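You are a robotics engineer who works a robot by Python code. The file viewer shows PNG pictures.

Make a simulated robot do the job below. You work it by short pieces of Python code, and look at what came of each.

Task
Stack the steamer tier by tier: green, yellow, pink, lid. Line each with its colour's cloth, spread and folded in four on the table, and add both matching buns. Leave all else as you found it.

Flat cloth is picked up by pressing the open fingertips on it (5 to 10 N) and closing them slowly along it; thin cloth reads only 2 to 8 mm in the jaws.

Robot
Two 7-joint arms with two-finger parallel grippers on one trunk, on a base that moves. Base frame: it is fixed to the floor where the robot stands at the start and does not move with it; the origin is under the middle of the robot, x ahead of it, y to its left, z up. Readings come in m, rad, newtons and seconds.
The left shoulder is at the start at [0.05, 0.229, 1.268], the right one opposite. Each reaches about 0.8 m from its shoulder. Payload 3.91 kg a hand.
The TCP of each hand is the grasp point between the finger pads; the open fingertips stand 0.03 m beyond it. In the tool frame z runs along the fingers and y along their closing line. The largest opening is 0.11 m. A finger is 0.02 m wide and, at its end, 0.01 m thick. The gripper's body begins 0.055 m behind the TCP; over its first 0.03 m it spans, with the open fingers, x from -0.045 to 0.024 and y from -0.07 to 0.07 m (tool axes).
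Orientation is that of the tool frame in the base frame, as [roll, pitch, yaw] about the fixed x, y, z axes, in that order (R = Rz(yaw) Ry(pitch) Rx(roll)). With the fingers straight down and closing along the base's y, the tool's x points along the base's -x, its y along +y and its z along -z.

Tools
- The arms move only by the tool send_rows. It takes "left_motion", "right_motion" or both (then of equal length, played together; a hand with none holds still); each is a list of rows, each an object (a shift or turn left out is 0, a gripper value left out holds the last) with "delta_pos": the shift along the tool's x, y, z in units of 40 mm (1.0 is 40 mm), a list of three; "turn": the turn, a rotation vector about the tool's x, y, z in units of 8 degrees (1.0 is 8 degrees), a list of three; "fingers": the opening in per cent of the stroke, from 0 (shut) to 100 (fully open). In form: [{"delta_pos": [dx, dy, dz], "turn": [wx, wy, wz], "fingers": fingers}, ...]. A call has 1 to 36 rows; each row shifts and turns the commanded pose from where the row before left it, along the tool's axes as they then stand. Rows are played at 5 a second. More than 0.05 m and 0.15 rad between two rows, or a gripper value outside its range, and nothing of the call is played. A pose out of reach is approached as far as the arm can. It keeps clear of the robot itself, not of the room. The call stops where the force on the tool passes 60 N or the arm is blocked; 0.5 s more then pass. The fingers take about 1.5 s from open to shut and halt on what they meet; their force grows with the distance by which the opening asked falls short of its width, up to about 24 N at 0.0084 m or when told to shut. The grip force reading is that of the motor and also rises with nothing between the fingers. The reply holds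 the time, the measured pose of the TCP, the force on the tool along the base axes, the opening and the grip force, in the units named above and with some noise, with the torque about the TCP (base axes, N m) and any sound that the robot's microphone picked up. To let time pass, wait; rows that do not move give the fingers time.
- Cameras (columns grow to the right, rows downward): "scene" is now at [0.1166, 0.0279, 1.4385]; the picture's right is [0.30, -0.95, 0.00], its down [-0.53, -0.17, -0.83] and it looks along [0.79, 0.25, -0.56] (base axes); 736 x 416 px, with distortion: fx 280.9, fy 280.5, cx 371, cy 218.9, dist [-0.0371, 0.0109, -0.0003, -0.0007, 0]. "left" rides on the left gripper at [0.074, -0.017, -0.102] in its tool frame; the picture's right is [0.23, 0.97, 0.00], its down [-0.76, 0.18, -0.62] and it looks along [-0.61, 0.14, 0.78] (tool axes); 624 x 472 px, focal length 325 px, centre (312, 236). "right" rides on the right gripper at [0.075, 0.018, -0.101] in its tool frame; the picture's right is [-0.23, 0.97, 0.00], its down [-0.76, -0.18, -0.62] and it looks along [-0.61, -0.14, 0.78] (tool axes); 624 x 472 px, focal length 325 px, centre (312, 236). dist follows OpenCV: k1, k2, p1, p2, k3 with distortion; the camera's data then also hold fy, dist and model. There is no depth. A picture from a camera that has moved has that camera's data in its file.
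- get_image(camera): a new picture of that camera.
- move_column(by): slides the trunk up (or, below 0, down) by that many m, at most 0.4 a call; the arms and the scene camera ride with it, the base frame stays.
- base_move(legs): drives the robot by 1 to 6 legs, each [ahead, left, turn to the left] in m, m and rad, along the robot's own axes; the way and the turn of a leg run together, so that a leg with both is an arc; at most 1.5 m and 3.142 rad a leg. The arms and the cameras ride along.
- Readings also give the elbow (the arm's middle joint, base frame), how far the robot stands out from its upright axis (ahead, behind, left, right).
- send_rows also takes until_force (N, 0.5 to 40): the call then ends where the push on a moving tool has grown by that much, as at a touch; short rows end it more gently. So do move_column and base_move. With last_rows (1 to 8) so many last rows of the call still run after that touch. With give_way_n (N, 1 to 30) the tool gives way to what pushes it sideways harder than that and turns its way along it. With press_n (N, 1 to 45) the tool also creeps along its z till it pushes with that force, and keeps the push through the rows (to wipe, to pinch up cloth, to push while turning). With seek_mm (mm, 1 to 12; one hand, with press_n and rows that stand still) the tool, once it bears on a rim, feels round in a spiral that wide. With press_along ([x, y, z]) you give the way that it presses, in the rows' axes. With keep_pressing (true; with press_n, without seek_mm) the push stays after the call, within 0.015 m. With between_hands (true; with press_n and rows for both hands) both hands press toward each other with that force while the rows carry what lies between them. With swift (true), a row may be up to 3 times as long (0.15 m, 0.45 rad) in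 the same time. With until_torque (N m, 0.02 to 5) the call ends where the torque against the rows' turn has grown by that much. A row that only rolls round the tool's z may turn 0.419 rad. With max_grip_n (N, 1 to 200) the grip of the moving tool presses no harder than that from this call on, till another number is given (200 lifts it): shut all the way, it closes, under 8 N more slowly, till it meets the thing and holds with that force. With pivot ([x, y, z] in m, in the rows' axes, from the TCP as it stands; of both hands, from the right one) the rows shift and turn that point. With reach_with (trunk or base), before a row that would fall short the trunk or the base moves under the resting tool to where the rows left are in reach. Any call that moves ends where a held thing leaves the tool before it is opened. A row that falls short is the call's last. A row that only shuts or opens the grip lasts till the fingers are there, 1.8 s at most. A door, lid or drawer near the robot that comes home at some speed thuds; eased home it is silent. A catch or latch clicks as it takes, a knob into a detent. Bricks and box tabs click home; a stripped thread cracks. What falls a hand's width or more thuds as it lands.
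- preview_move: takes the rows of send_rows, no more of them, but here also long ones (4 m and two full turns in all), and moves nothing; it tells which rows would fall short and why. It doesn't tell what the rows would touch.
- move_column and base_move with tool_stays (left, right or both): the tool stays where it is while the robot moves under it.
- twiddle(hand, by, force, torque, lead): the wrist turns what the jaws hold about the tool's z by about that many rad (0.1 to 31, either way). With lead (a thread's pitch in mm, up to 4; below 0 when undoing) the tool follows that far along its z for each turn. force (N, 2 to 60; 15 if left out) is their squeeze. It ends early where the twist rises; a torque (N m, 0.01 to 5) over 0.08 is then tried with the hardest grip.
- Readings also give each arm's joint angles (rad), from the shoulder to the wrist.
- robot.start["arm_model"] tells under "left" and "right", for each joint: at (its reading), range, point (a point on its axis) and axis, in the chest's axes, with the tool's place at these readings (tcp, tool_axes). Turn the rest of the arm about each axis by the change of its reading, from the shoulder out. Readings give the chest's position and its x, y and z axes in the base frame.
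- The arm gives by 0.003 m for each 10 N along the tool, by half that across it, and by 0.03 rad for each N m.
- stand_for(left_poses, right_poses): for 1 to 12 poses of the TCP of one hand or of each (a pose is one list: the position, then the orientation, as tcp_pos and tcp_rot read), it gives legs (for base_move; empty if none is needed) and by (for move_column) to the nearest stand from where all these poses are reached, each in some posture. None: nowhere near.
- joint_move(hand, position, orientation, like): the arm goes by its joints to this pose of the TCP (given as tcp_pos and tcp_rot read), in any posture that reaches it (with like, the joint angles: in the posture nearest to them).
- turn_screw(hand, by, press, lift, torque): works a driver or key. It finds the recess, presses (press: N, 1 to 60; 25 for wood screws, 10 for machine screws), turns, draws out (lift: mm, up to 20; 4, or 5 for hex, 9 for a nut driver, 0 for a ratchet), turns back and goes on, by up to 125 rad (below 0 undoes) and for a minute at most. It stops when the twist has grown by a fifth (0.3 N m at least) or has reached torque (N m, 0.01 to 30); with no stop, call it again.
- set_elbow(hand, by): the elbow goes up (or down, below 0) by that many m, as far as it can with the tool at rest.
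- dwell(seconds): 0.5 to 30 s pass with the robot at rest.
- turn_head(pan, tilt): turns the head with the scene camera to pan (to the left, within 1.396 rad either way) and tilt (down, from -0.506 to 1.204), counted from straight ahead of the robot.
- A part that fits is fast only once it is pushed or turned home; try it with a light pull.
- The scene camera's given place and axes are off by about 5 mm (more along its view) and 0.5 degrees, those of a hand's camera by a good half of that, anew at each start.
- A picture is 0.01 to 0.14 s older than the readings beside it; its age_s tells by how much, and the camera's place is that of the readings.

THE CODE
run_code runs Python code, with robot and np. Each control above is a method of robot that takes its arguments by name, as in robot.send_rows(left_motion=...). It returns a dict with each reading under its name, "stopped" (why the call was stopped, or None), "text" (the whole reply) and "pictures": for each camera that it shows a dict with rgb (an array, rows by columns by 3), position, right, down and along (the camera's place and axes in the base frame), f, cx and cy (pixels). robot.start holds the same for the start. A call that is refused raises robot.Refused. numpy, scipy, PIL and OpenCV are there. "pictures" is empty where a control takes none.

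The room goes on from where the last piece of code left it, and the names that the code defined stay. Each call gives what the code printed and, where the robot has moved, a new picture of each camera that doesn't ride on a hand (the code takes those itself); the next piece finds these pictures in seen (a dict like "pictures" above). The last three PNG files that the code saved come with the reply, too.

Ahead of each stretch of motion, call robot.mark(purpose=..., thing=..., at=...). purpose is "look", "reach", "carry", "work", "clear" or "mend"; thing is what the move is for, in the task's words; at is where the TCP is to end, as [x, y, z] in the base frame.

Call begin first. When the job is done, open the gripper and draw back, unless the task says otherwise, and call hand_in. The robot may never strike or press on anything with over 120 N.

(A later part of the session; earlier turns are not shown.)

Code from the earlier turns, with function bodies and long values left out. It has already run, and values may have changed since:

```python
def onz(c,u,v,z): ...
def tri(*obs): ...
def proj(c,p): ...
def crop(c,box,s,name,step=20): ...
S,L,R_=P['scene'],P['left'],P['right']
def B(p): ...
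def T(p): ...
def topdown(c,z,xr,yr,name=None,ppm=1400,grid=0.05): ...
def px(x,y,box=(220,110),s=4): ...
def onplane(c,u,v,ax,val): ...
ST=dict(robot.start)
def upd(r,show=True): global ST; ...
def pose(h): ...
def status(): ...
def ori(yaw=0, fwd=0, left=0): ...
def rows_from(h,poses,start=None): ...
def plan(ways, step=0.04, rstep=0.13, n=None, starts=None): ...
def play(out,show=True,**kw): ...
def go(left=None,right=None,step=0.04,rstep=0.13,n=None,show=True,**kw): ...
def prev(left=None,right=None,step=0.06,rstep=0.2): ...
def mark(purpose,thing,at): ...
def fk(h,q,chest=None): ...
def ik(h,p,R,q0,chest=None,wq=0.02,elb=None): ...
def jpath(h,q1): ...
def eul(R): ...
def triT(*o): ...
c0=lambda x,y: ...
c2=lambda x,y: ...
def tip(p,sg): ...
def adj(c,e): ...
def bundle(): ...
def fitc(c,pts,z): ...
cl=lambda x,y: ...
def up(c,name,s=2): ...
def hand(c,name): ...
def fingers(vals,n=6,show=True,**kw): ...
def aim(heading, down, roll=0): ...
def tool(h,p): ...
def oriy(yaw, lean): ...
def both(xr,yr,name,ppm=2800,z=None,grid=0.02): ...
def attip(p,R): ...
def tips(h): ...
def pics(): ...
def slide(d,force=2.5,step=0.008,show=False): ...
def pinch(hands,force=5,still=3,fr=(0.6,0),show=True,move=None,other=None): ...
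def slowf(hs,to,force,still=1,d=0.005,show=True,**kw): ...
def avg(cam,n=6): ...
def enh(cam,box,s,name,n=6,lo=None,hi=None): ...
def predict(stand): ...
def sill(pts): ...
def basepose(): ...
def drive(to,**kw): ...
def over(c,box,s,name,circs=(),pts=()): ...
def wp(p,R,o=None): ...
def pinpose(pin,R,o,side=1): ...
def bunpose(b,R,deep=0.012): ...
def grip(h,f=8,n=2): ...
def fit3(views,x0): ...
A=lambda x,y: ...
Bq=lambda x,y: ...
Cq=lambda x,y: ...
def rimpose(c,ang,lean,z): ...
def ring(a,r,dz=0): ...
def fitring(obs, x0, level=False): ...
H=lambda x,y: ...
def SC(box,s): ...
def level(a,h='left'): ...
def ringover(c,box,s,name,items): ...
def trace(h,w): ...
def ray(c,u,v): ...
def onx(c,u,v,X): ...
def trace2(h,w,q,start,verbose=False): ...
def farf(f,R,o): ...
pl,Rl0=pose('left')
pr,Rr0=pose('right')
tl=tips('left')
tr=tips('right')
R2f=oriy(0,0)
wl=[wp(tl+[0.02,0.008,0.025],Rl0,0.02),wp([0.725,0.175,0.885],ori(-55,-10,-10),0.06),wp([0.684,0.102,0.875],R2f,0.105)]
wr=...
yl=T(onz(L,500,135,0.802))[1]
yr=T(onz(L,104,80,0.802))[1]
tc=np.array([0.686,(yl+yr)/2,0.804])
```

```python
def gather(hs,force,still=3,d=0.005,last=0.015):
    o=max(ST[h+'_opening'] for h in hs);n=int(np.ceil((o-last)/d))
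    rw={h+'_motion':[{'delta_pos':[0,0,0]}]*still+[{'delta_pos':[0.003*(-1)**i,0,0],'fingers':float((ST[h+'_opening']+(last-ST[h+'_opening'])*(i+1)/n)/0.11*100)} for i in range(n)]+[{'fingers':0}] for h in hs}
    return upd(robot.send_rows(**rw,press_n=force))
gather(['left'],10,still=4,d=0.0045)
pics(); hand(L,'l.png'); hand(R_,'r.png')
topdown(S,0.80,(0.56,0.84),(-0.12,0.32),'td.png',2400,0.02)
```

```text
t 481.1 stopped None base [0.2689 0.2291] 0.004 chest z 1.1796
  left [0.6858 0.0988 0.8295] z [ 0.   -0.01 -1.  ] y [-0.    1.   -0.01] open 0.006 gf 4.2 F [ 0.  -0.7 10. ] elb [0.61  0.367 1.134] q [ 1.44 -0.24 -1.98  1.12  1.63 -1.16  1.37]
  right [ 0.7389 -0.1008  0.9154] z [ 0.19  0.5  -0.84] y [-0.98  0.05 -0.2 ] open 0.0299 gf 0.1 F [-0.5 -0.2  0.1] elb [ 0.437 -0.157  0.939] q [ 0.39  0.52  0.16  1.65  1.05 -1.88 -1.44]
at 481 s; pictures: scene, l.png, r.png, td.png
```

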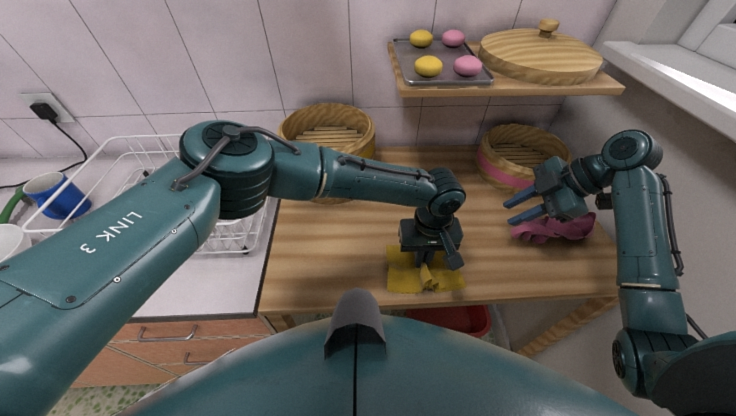

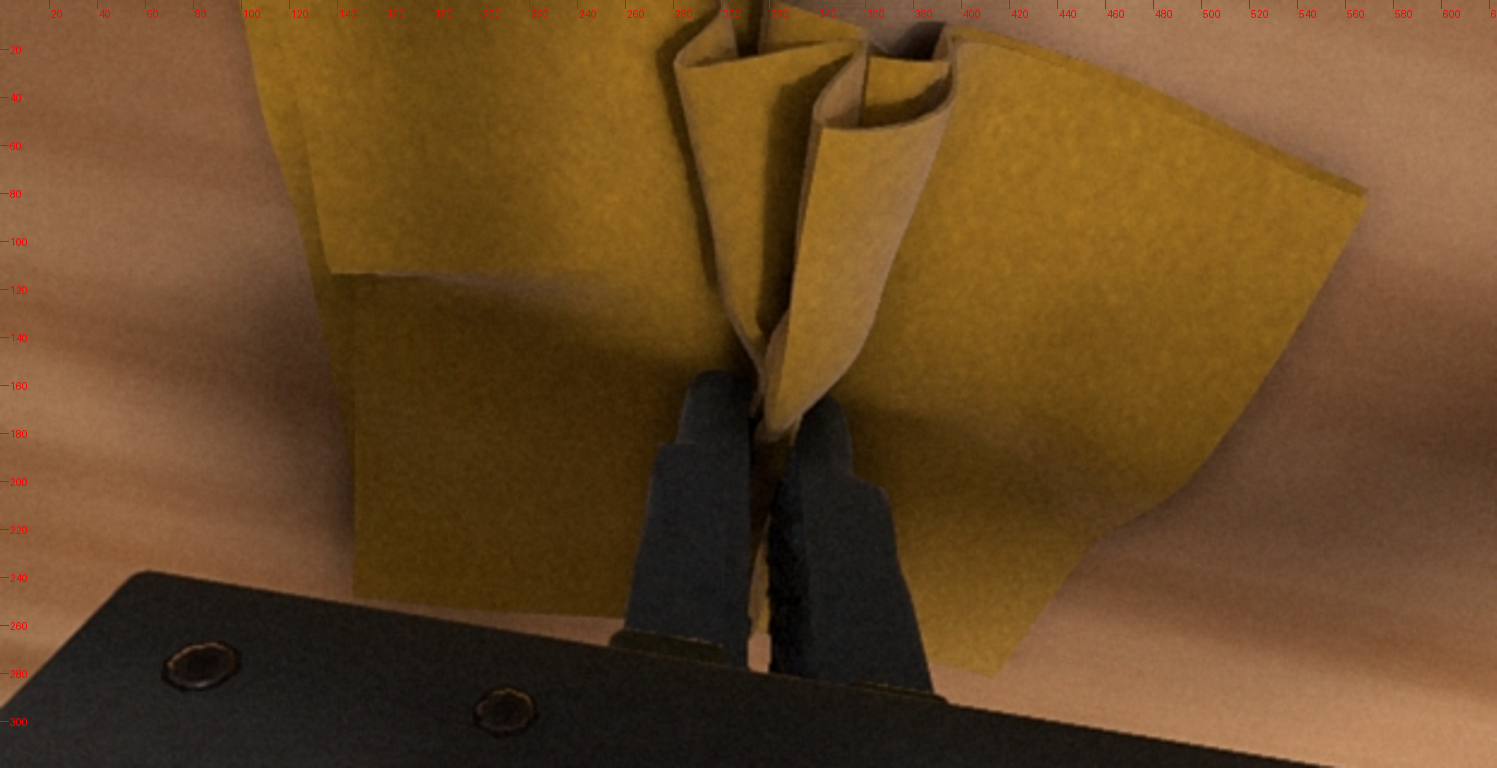

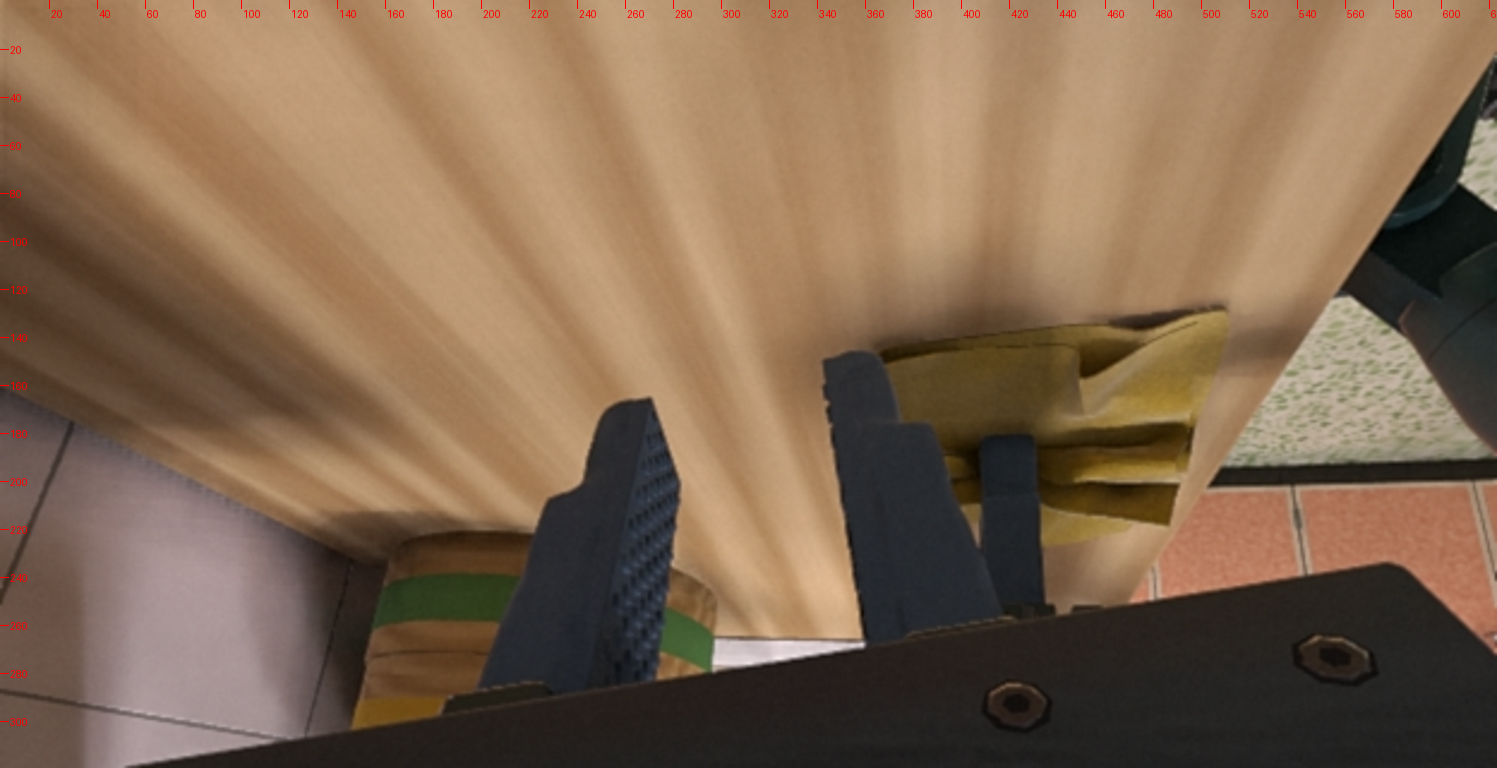

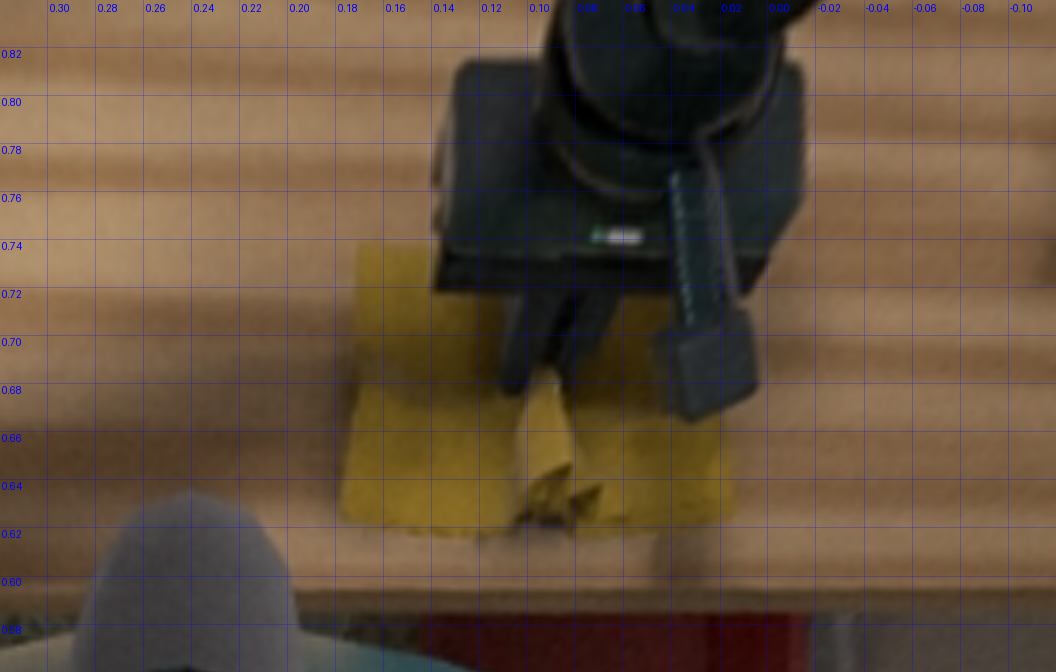

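```python
slowf(['left'],0.062,10,still=1,d=0.008)
pics(); hand(L,'l.png'); hand(R_,'r.png')
```

```text
t 484.3 stopped None base [0.2689 0.2291] 0.004 chest z 1.1797
  left [0.6861 0.099  0.8295] z [ 0.   -0.01 -1.  ] y [-0.    1.   -0.01] open 0.0616 gf 0.1 F [ 0.1  2.1 10.4] elb [0.61  0.367 1.134] q [ 1.44 -0.24 -1.98  1.12  1.62 -1.17  1.37]
  right [ 0.739  -0.1006  0.9155] z [ 0.19  0.5  -0.84] y [-0.98  0.05 -0.2 ] open 0.0299 gf 0.1 F [-0.3 -0.3 -0.2] elb [ 0.437 -0.157  0.939] q [ 0.39  0.52  0.16  1.65  1.05 -1.88 -1.44]
['stops so far: 1']
at 484 s; pictures: scene, l.png, r.png
```

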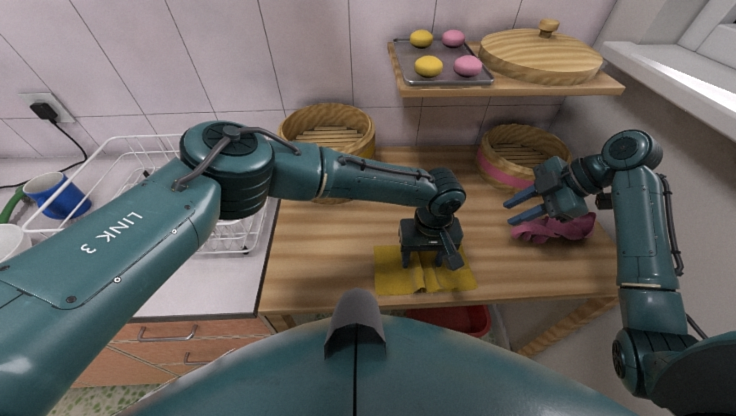

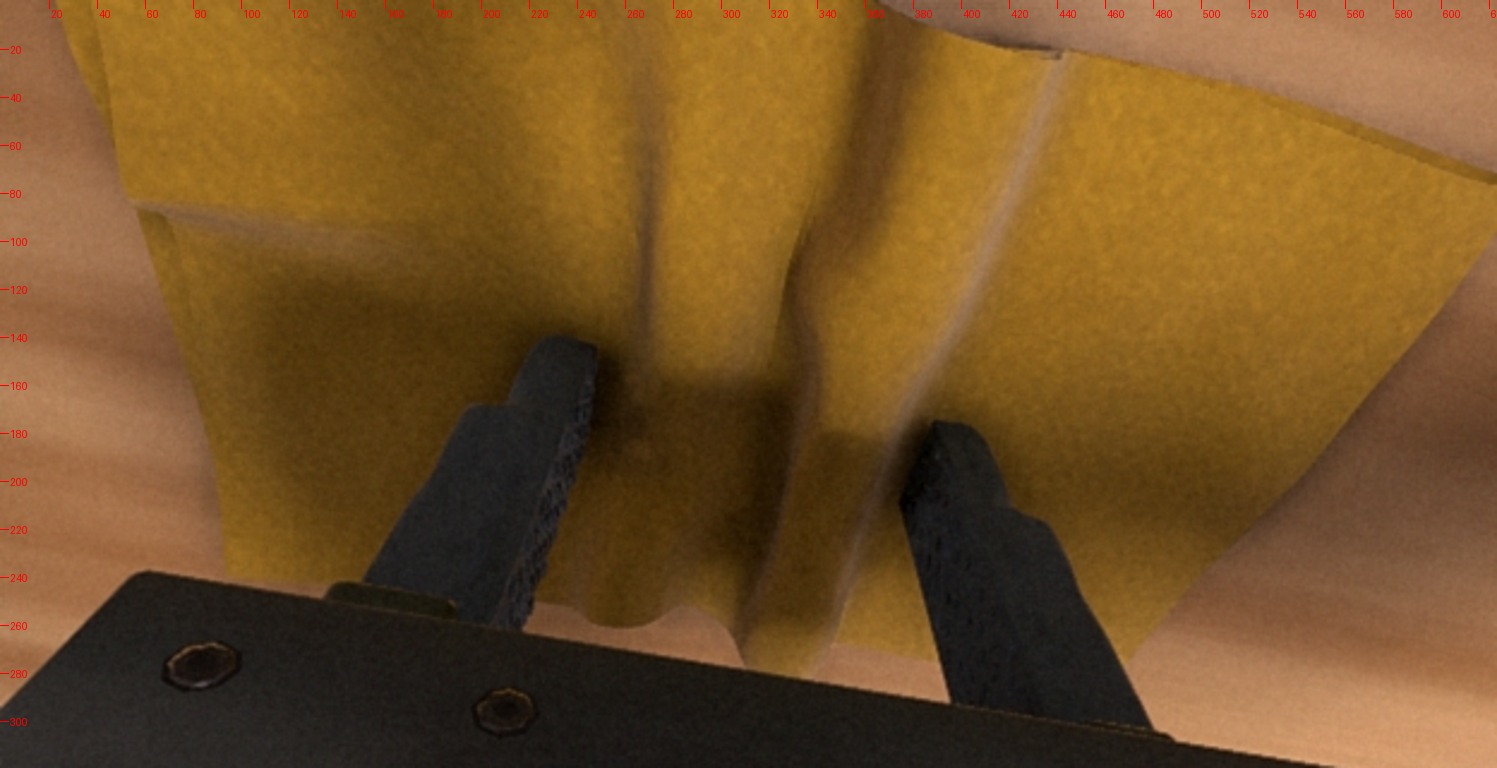

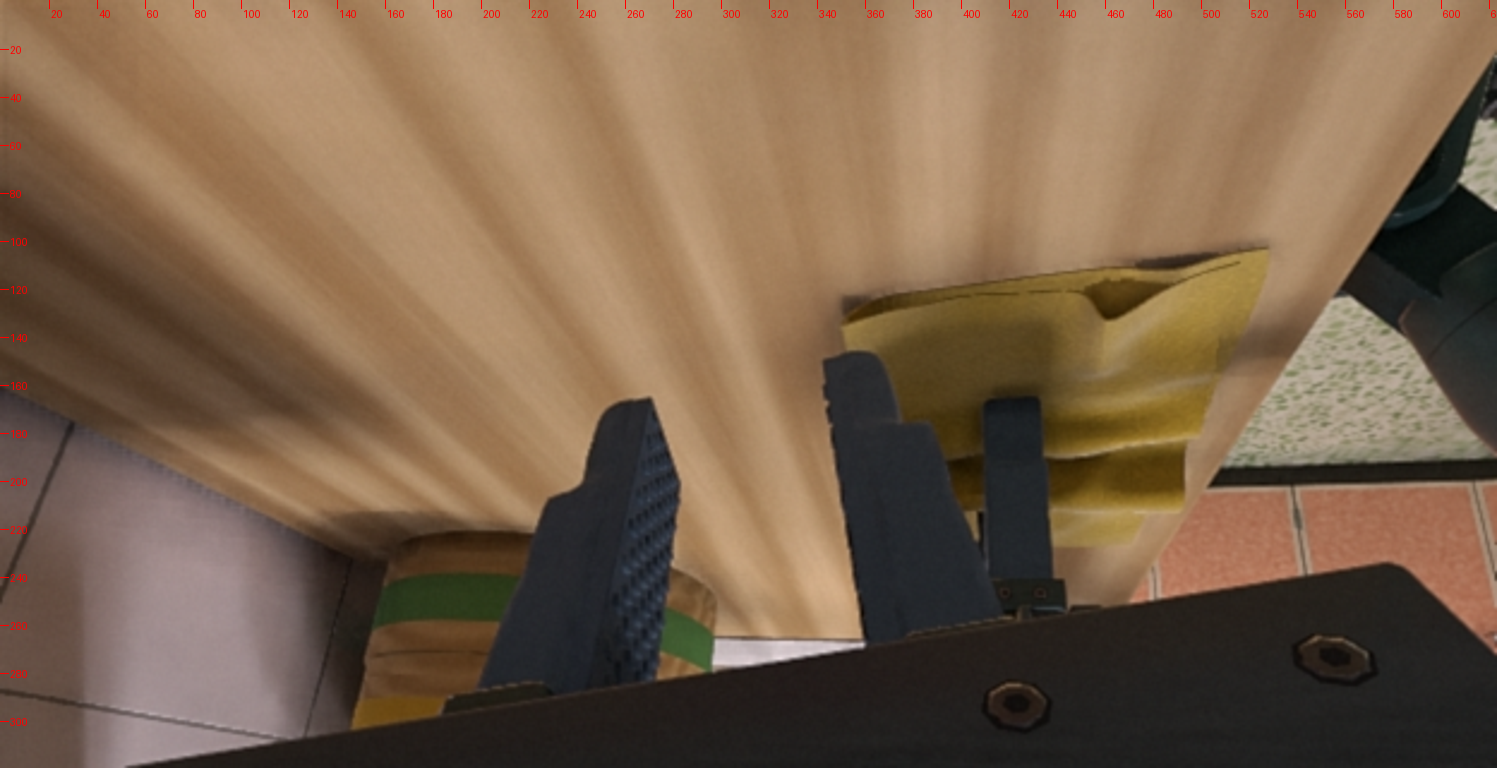

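```python
slowf(['left'],0.108,10,still=0,d=0.009,show=False)
t0=tips('left')
go(left=[wp(t0+[0,0,0.012],R2f)],show=False)
upd(robot.send_rows(left_motion=[{'fingers':0.056/0.11*100}]),False)
pics(); hand(L,'l.png'); hand(R_,'r.png')
topdown(S,0.80,(0.56,0.84),(-0.12,0.32),'td.png',2400,0.02)
```

```text
['stops so far: 1']
["left joints allow a turn about the tool's z of: [4.363, -1.571]", 'stops so far: 1']
at 489 s; pictures: scene, l.png, r.png, td.png
```

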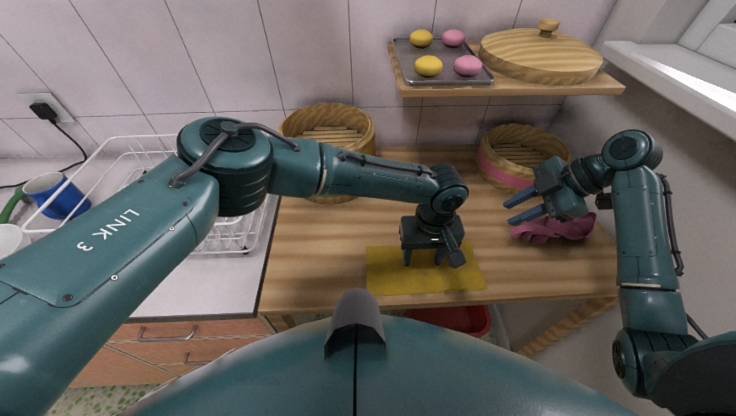

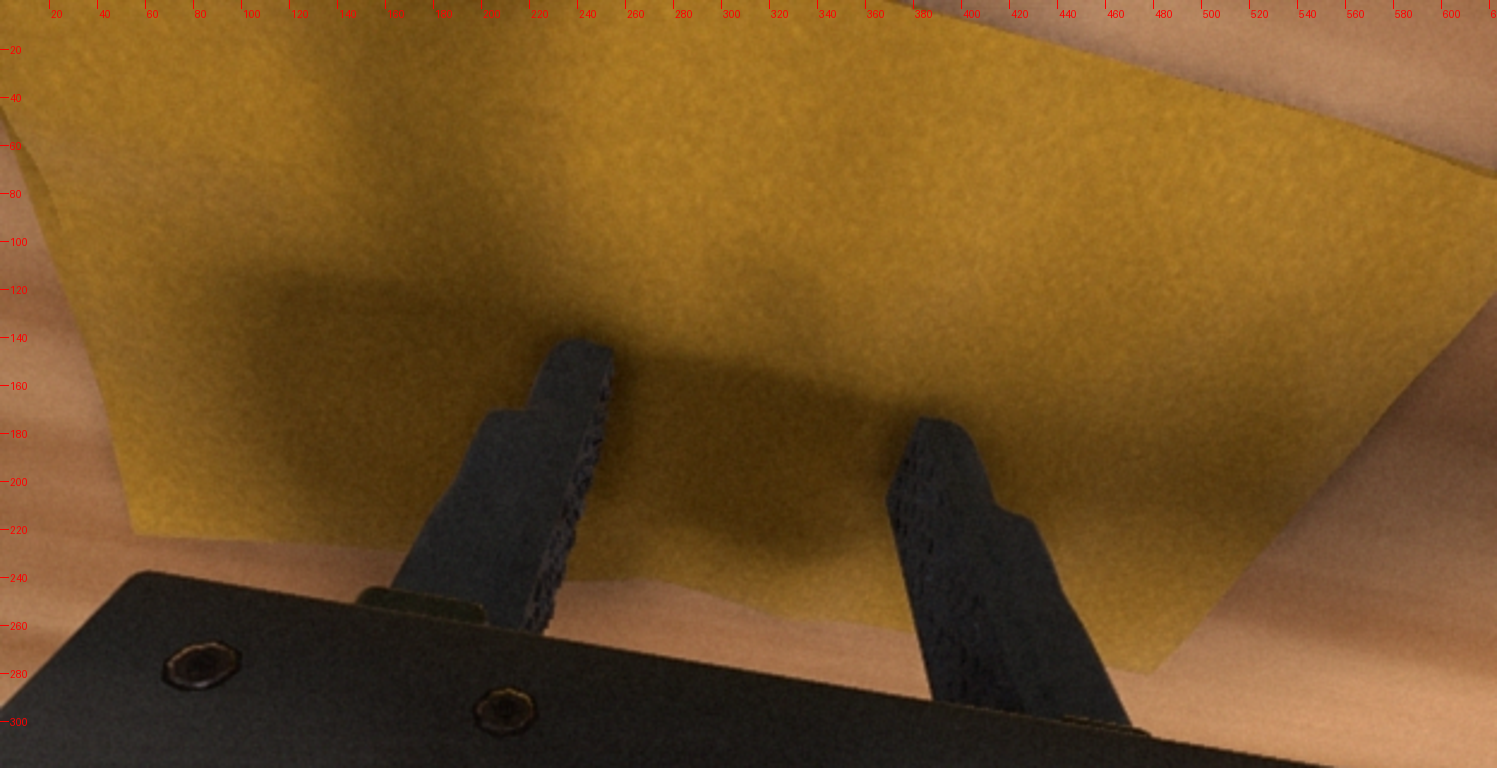

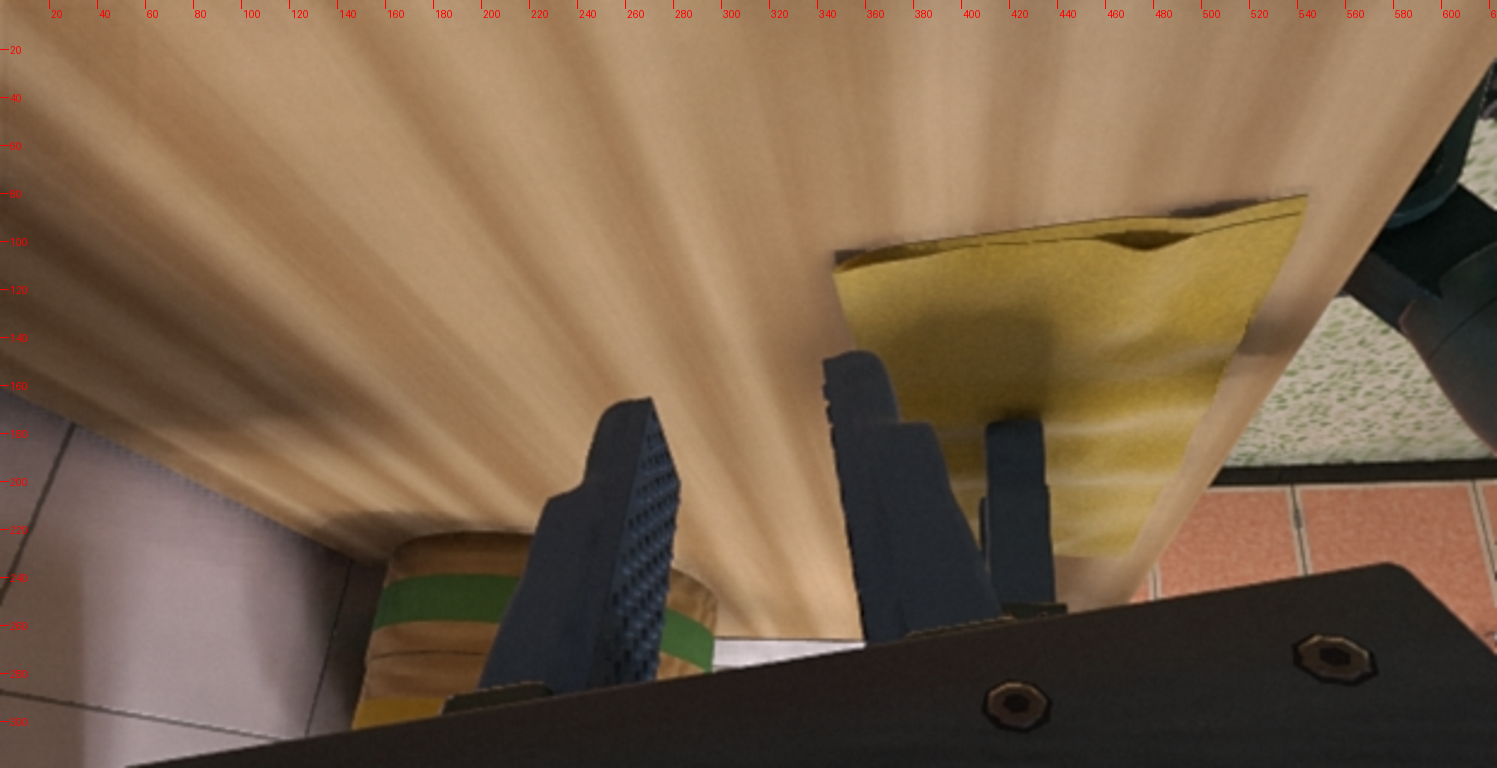

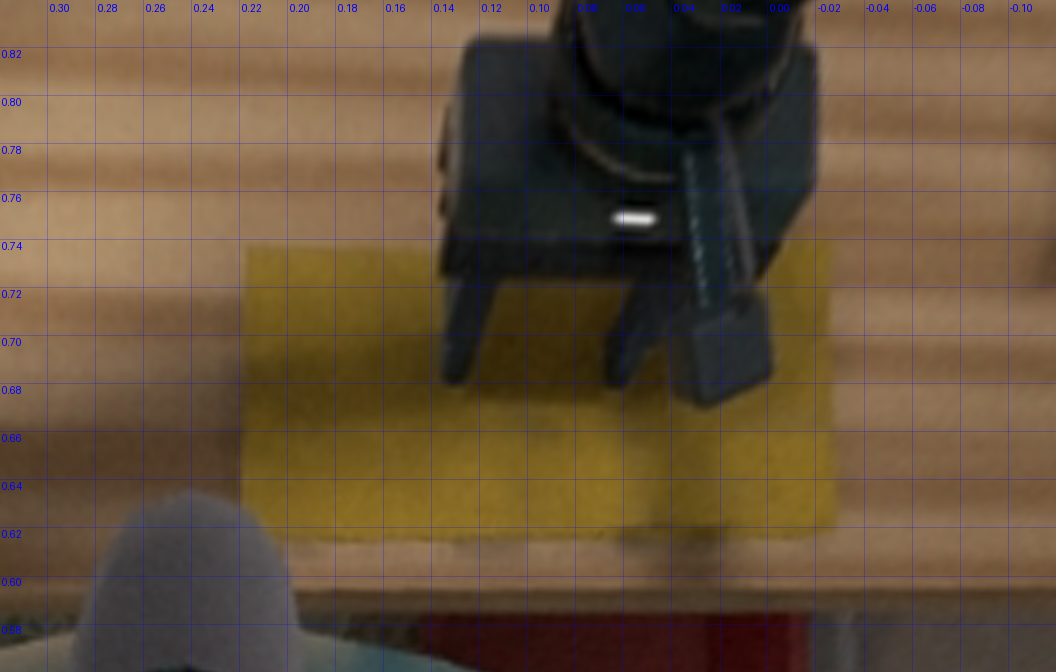

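```python
yl=T(onz(L,560,183,0.802))[1];yr=T(onz(L,38,145,0.802))[1];print(yl,yr,(yl+yr)/2)
go(left=[wp([0.695,(yl+yr)/2,0.803],R2f)],step=0.008,show=False)
slowf(['left'],0.030,10,still=4,d=0.004)
pics(); hand(L,'l.png'); hand(R_,'r.png')
```

```text
0.21837028210855944 -0.024258794175685917 0.09705574396643676
["left joints allow a turn about the tool's z of: [4.189, -1.745]", 'stops so far: 1']
t 494.0 stopped None base [0.2689 0.2292] 0.004 chest z 1.1797
  left [0.6954 0.0955 0.8294] z [-0.01 -0.01 -1.  ] y [ 0.    1.   -0.01] open 0.0298 gf 0.4 F [-1.2 -0.  10.6] elb [0.607 0.362 1.128] q [ 1.42 -0.26 -1.96  1.04  1.63 -1.19  1.31]
  right [ 0.7388 -0.1008  0.9155] z [ 0.2   0.5  -0.84] y [-0.98  0.05 -0.2 ] open 0.0299 gf 0.0 F [-0.3 -0.2 -0.1] elb [ 0.437 -0.157  0.939] q [ 0.39  0.52  0.16  1.65  1.05 -1.88 -1.44]
['stops so far: 1']
at 494 s; pictures: scene, l.png, r.png
```

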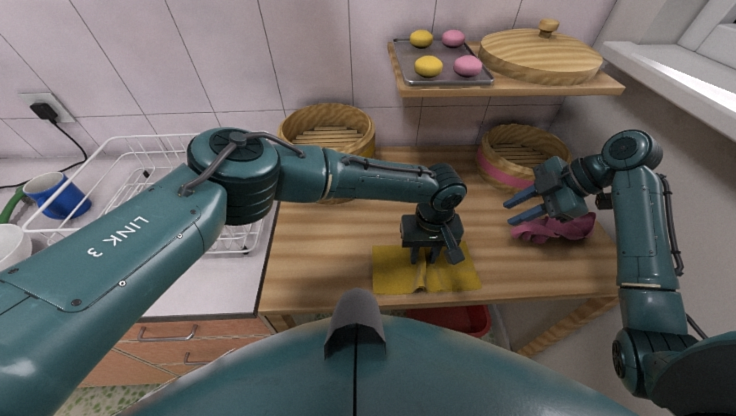

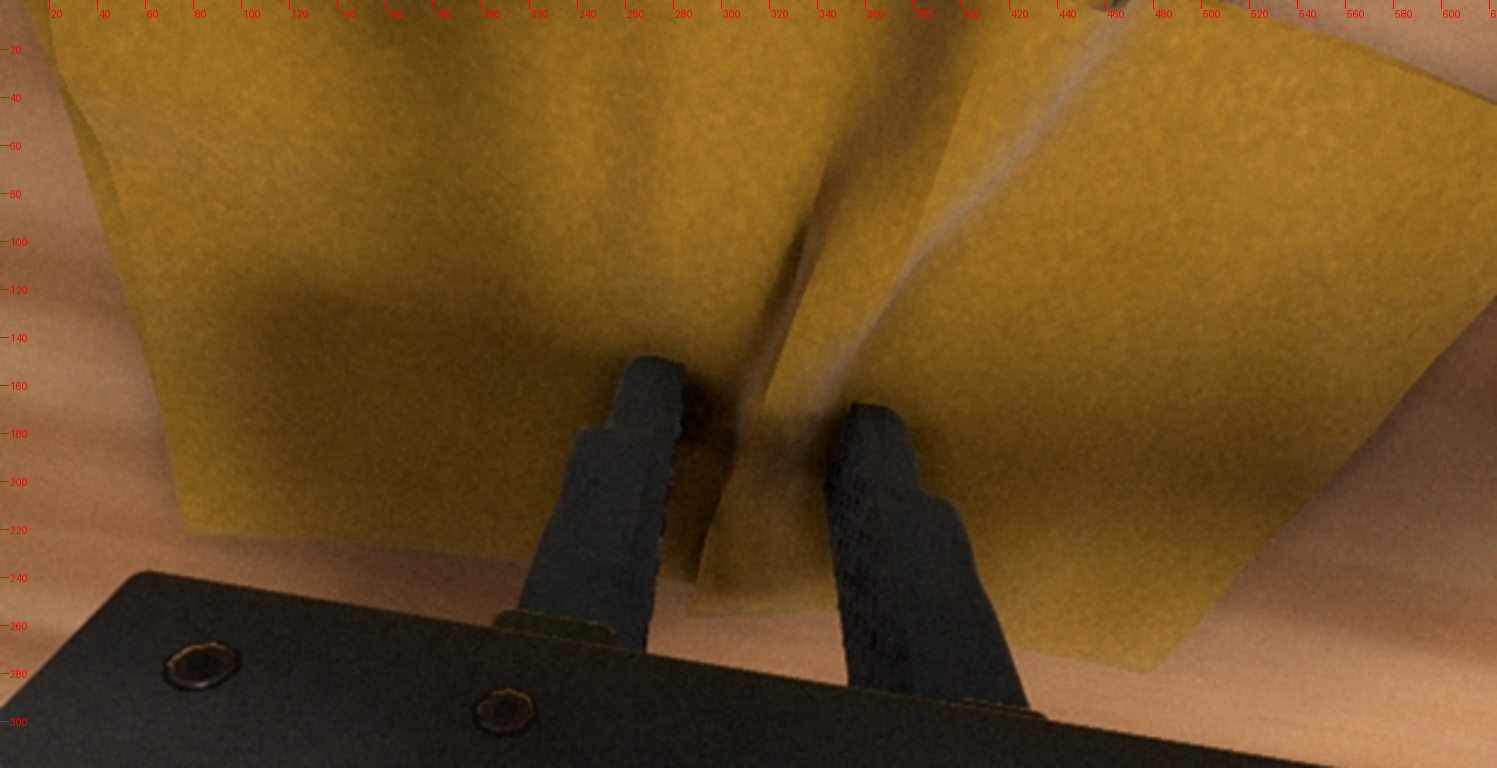

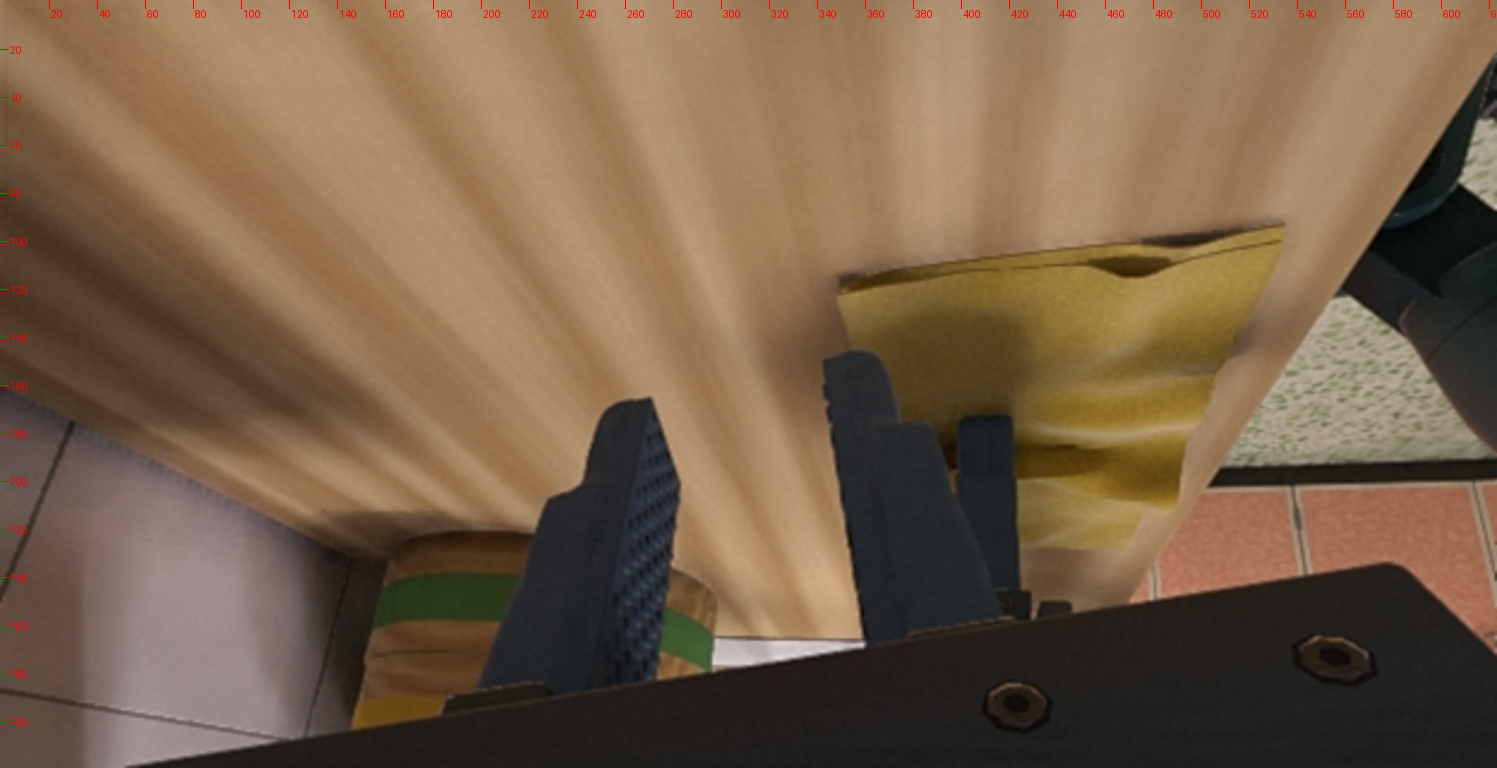

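```python
gather(['left'],10,still=0,d=0.005,last=0.016)
if ST['left_gripper_force']<15:
    upd(robot.send_rows(left_motion=[{'fingers':0}]*3))
pics(); hand(L,'l.png'); hand(R_,'r.png')
topdown(S,0.80,(0.56,0.84),(-0.12,0.32),'td.png',2400,0.02)
```

```text
t 500.4 stopped None base [0.2689 0.2291] 0.004 chest z 1.1797
  left [0.6952 0.0955 0.8295] z [ 0.  0. -1.] y [0.01 1.   0.  ] open 0.0068 gf 3.1 F [-0.7 -1.1 10.3] elb [0.607 0.361 1.128] q [ 1.42 -0.26 -1.96  1.05  1.62 -1.2   1.31]
  right [ 0.7389 -0.1009  0.9154] z [ 0.2   0.5  -0.84] y [-0.98  0.05 -0.2 ] open 0.0299 gf 0.1 F [-0.2 -0.2 -0.1] elb [ 0.437 -0.157  0.939] q [ 0.39  0.52  0.16  1.65  1.05 -1.88 -1.44]
t 501.1 stopped None base [0.2689 0.2291] 0.004 chest z 1.1797
  left [0.6952 0.0955 0.8295] z [ 0.  0. -1.] y [0.01 1.   0.  ] open 0.0068 gf 3.3 F [-0.4 -1.  10.4] elb [0.607 0.361 1.128] q [ 1.42 -0.26 -1.96  1.05  1.62 -1.2   1.31]
  right [ 0.7389 -0.1009  0.9154] z [ 0.2   0.5  -0.84] y [-0.98  0.05 -0.2 ] open 0.0299 gf 0.1 F [-0.2 -0.1 -0.2] elb [ 0.437 -0.157  0.939] q [ 0.39  0.52  0.16  1.65  1.05 -1.88 -1.44]
at 501 s; pictures: scene, l.png, r.png, td.png
```

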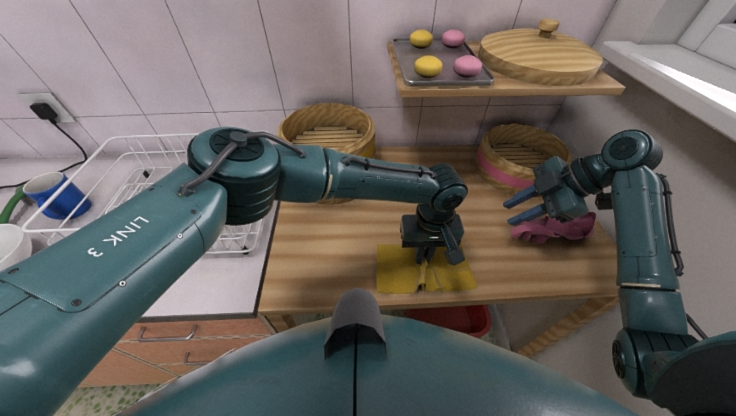

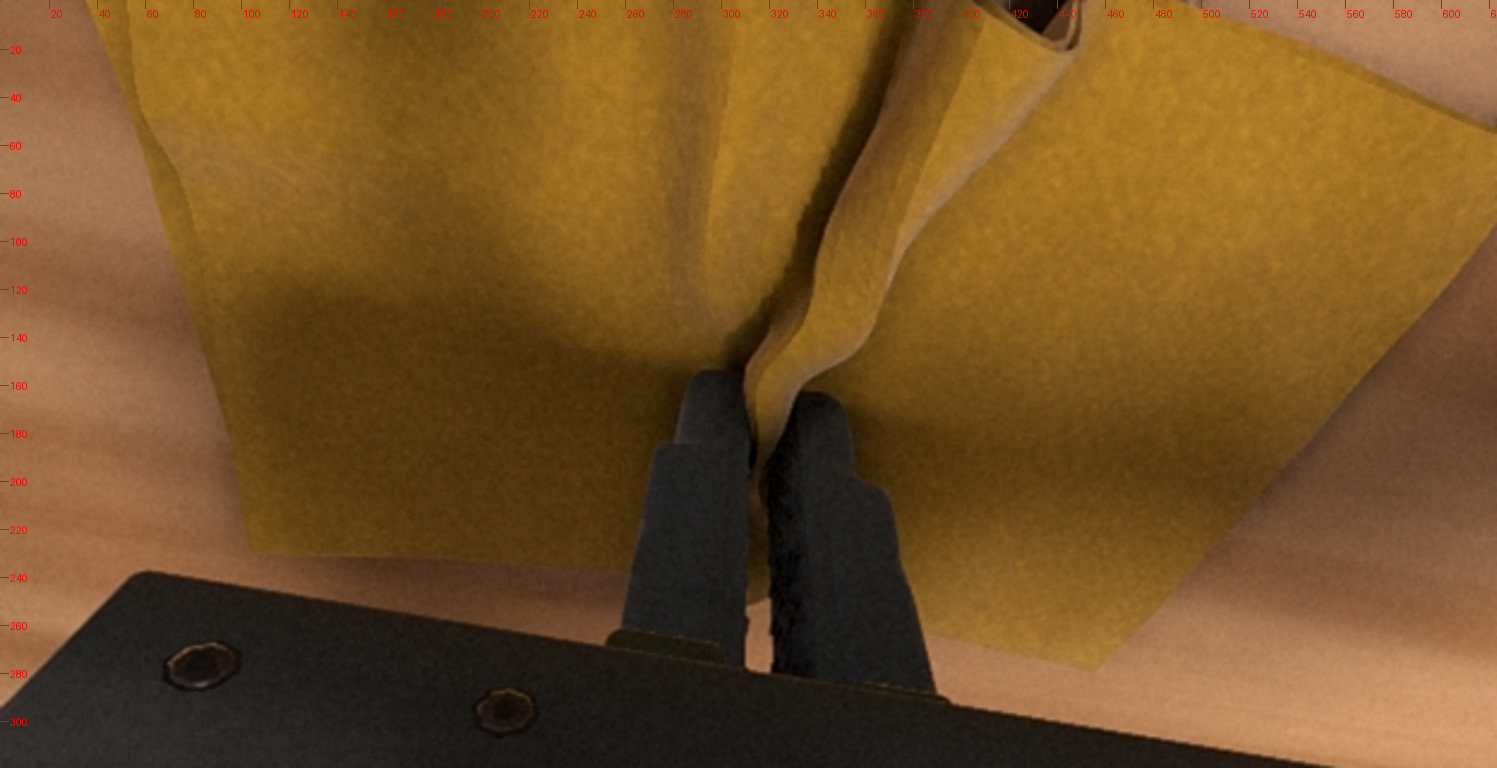

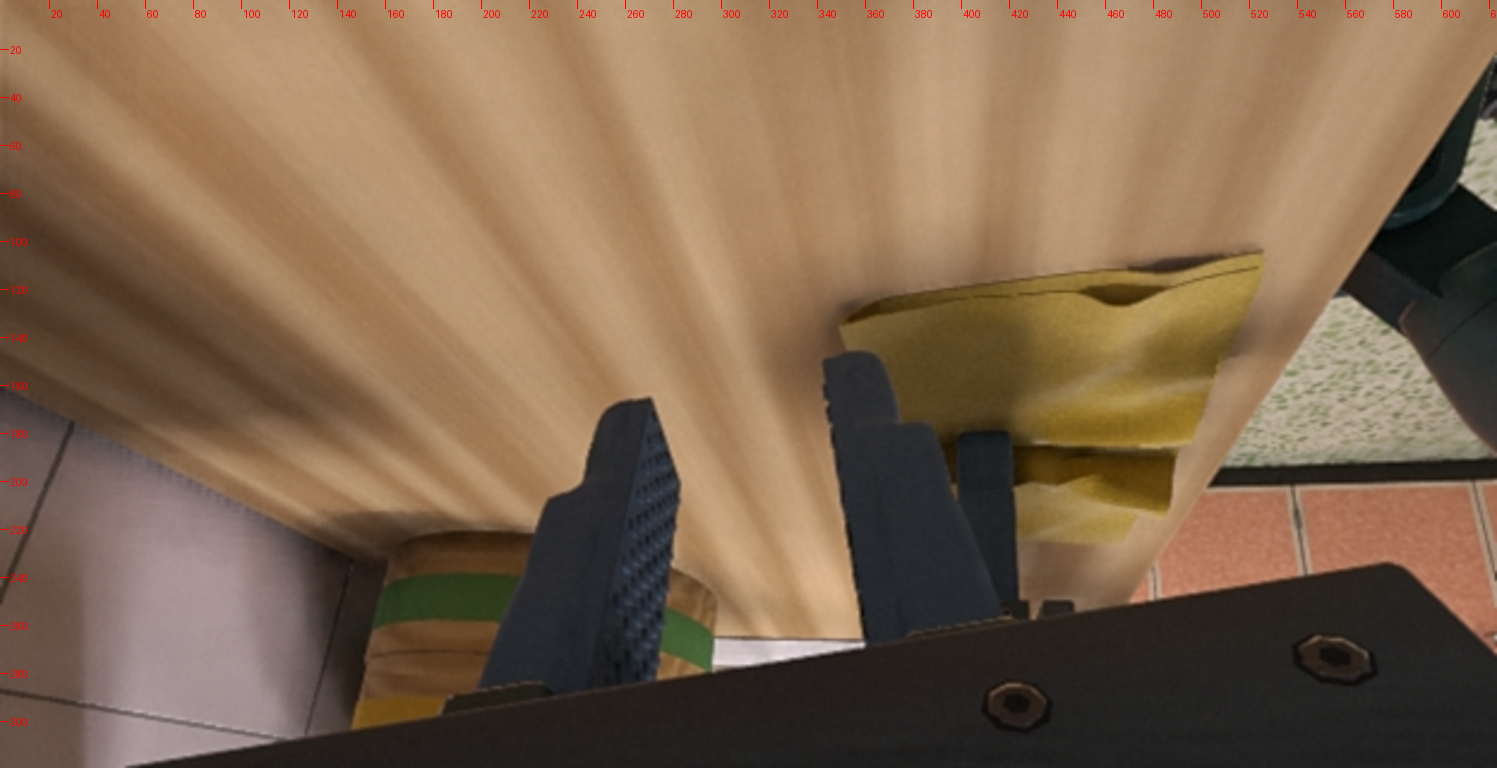

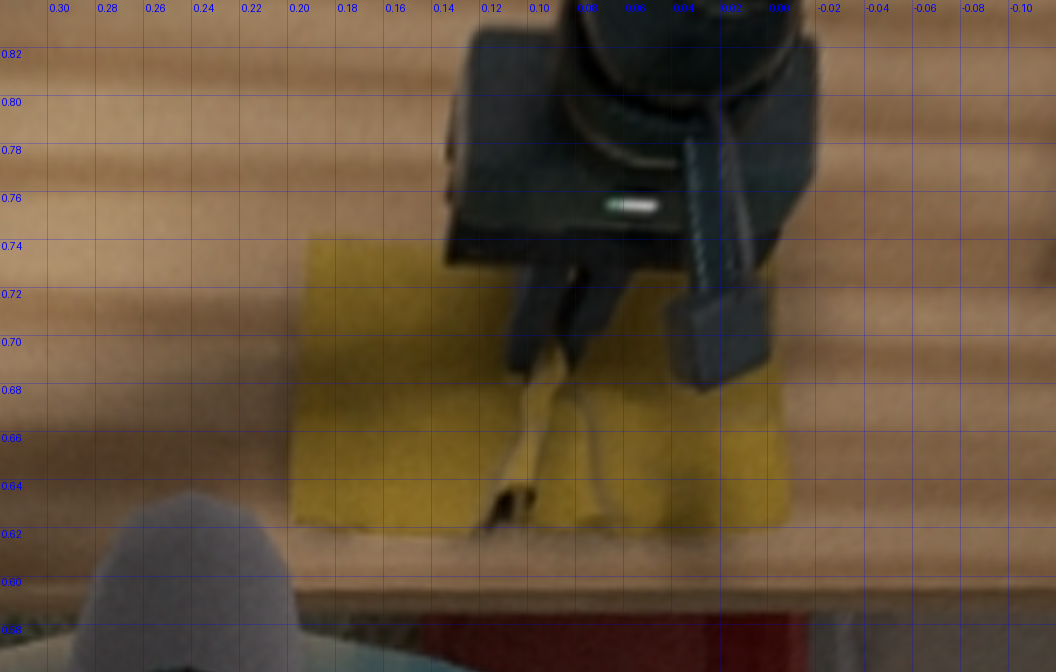

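```python
upd(robot.send_rows(left_motion=[{'fingers':10},{'fingers':0}]))
if ST['left_gripper_force']>12:
    t0=tips('left')
    wl=[wp(t0+[0,0,0.05],R2f),wp([0.665,0.15,0.925],oriy(-35,0))]
    go(left=wl,step=0.018)
    pics(); hand(L,'l.png'); hand(R_,'r.png')
    u,v=proj(S,B([0.665,0.15,0.87]))[0]
    enh('scene',(int(u)-70,int(v)-50,int(u)+70,int(v)+50),7,'s2.png')
```

```text
t 507.5 stopped None base [0.2689 0.2291] 0.004 chest z 1.1795
  left [0.6953 0.0955 0.83  ] z [-0.  0. -1.] y [0.01 1.   0.  ] open 0.0032 gf 3.3 F [-0.2 -0.2  0.4] elb [0.607 0.361 1.129] q [ 1.42 -0.26 -1.96  1.05  1.62 -1.2   1.31]
  right [ 0.7393 -0.1009  0.915 ] z [ 0.19  0.5  -0.84] y [-0.98  0.05 -0.2 ] open 0.0299 gf 0.1 F [ 0.   0.1 -0.2] elb [ 0.437 -0.157  0.939] q [ 0.39  0.52  0.16  1.65  1.05 -1.88 -1.44]
at 508 s; pictures: scene
```

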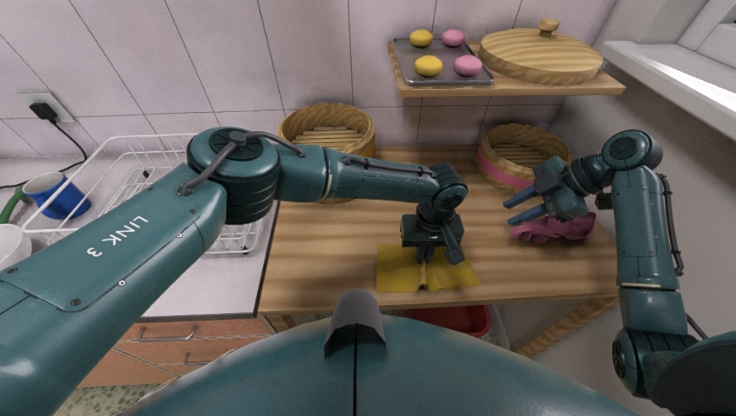

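```python
print(ST['text'])
pics(); hand(L,'l.png')
print(robot.get_image(camera='left')['text'][:900])
```

```text
clock: 507.5
left_tcp_pos: [0.6565, 0.2482, 0.83]
left_tcp_rot: [3.141, -0.002, -2.925]
left_wrist_force: [-0.2, -0.2, 0.4]
left_mean force: [-0.17, -0.13, 0.39]
left_moment: [0.01, -0.02, -0.01]
left_opening: 0.0032
left_gripper_force: 3.3
left_joint angles: [1.422, -0.255, -1.958, 1.051, 1.62, -1.197, 1.312]
left_elbow: [0.5111, 0.4878, 1.129]
right_tcp_pos: [0.7432, 0.0666, 0.915]
right_tcp_rot: [-2.913, 0.525, -1.281]
right_wrist_force: [0.0, 0.1, -0.2]
right_mean force: [-0.06, -0.1, -0.16]
right_moment: [0.0, 0.03, -0.04]
right_opening: 0.0299
right_gripper_force: 0.1
right_joint angles: [0.386, 0.518, 0.159, 1.648, 1.051, -1.881, -1.442]
right_elbow: [0.4612, -0.0559, 0.939]
left joints allow a turn about the tool's z of: [4.189, -1.745]
trunk travel left (down, up): [-0.4, 0.103]
robot x, y, heading: [0.211, 0.2833, 0.229]
stands out: [0.52, 0.3, 0.3, 0.47]
chest position: [0.2092, 0.2809, 1.1795]
chest axes: [[0.9739, 0.2268, 0.0], [-0.2268, 0.9739, 0.0], [0.0, 0.0, 1.0]]
head pan, tilt: [-0.051, 0.852]
stops so far: 1
taken
at 508 s; pictures: l.png
```

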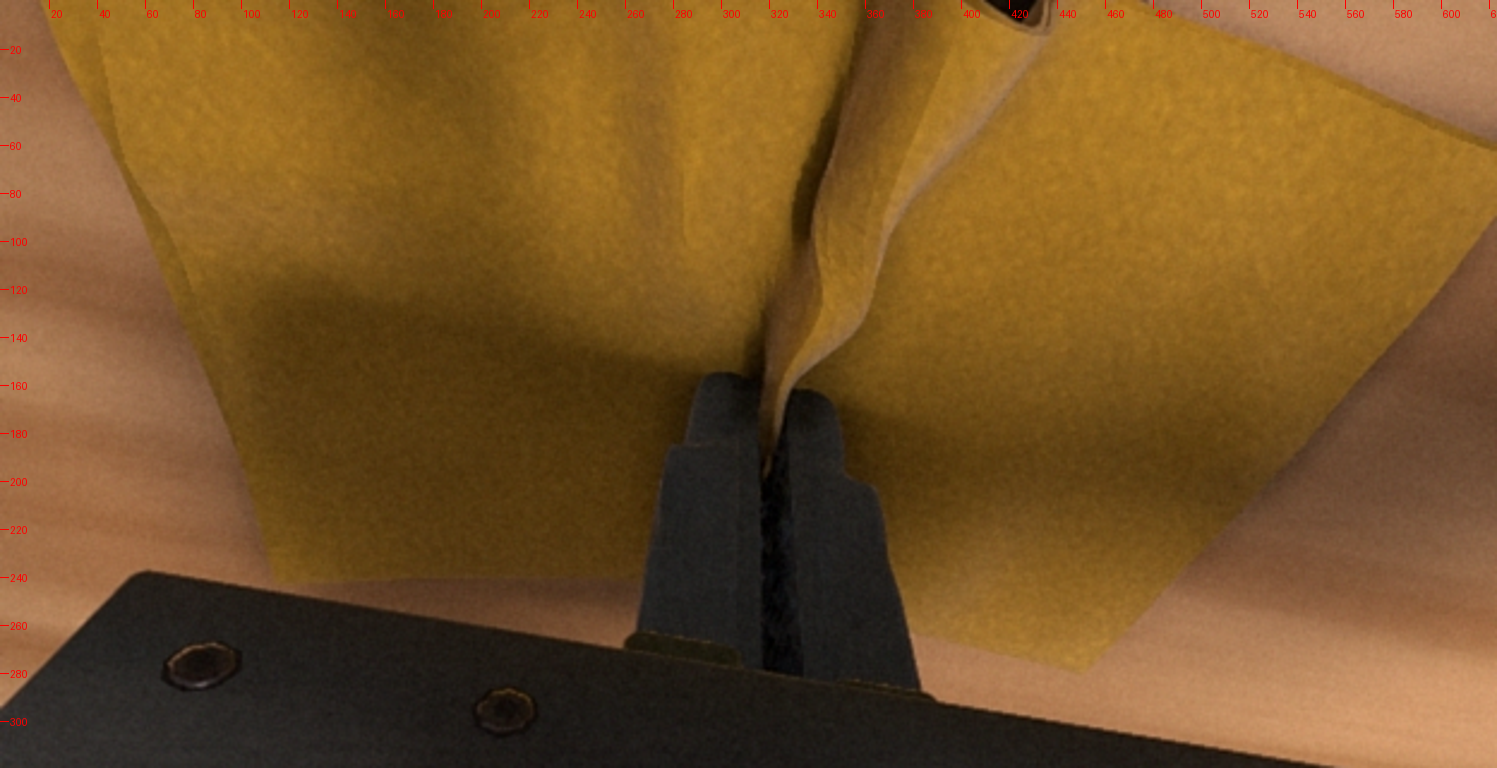

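```python
t0=tips('left')
wl=[wp(t0+[0,0,0.06],R2f),wp([0.67,0.14,0.932],oriy(-30,0))]
go(left=wl,step=0.018)
pics(); hand(L,'l.png'); hand(R_,'r.png')
u,v=proj(S,B([0.665,0.14,0.87]))[0]
enh('scene',(int(u)-70,int(v)-50,int(u)+70,int(v)+50),7,'s2.png')
```

```text
["left joints allow a turn about the tool's z of: [3.84, -2.094]", 'stops so far: 1']
t 509.9 stopped None base [0.2689 0.2291] 0.004 chest z 1.1797
  left [0.6694 0.141  0.9579] z [ 0.  0. -1.] y [0.5  0.87 0.  ] open 0.0031 gf 3.0 F [-0.3 -0.3  0. ] elb [0.624 0.432 1.207] q [ 1.67 -0.02 -1.79  1.49  1.69 -1.36  0.97]
  right [ 0.7393 -0.1009  0.9149] z [ 0.19  0.5  -0.84] y [-0.98  0.05 -0.2 ] open 0.0299 gf 0.2 F [-0.  -0.2 -0.2] elb [ 0.437 -0.157  0.939] q [ 0.39  0.52  0.16  1.65  1.05 -1.88 -1.44]
at 511 s; pictures: scene, l.png, r.png, s2.png
```

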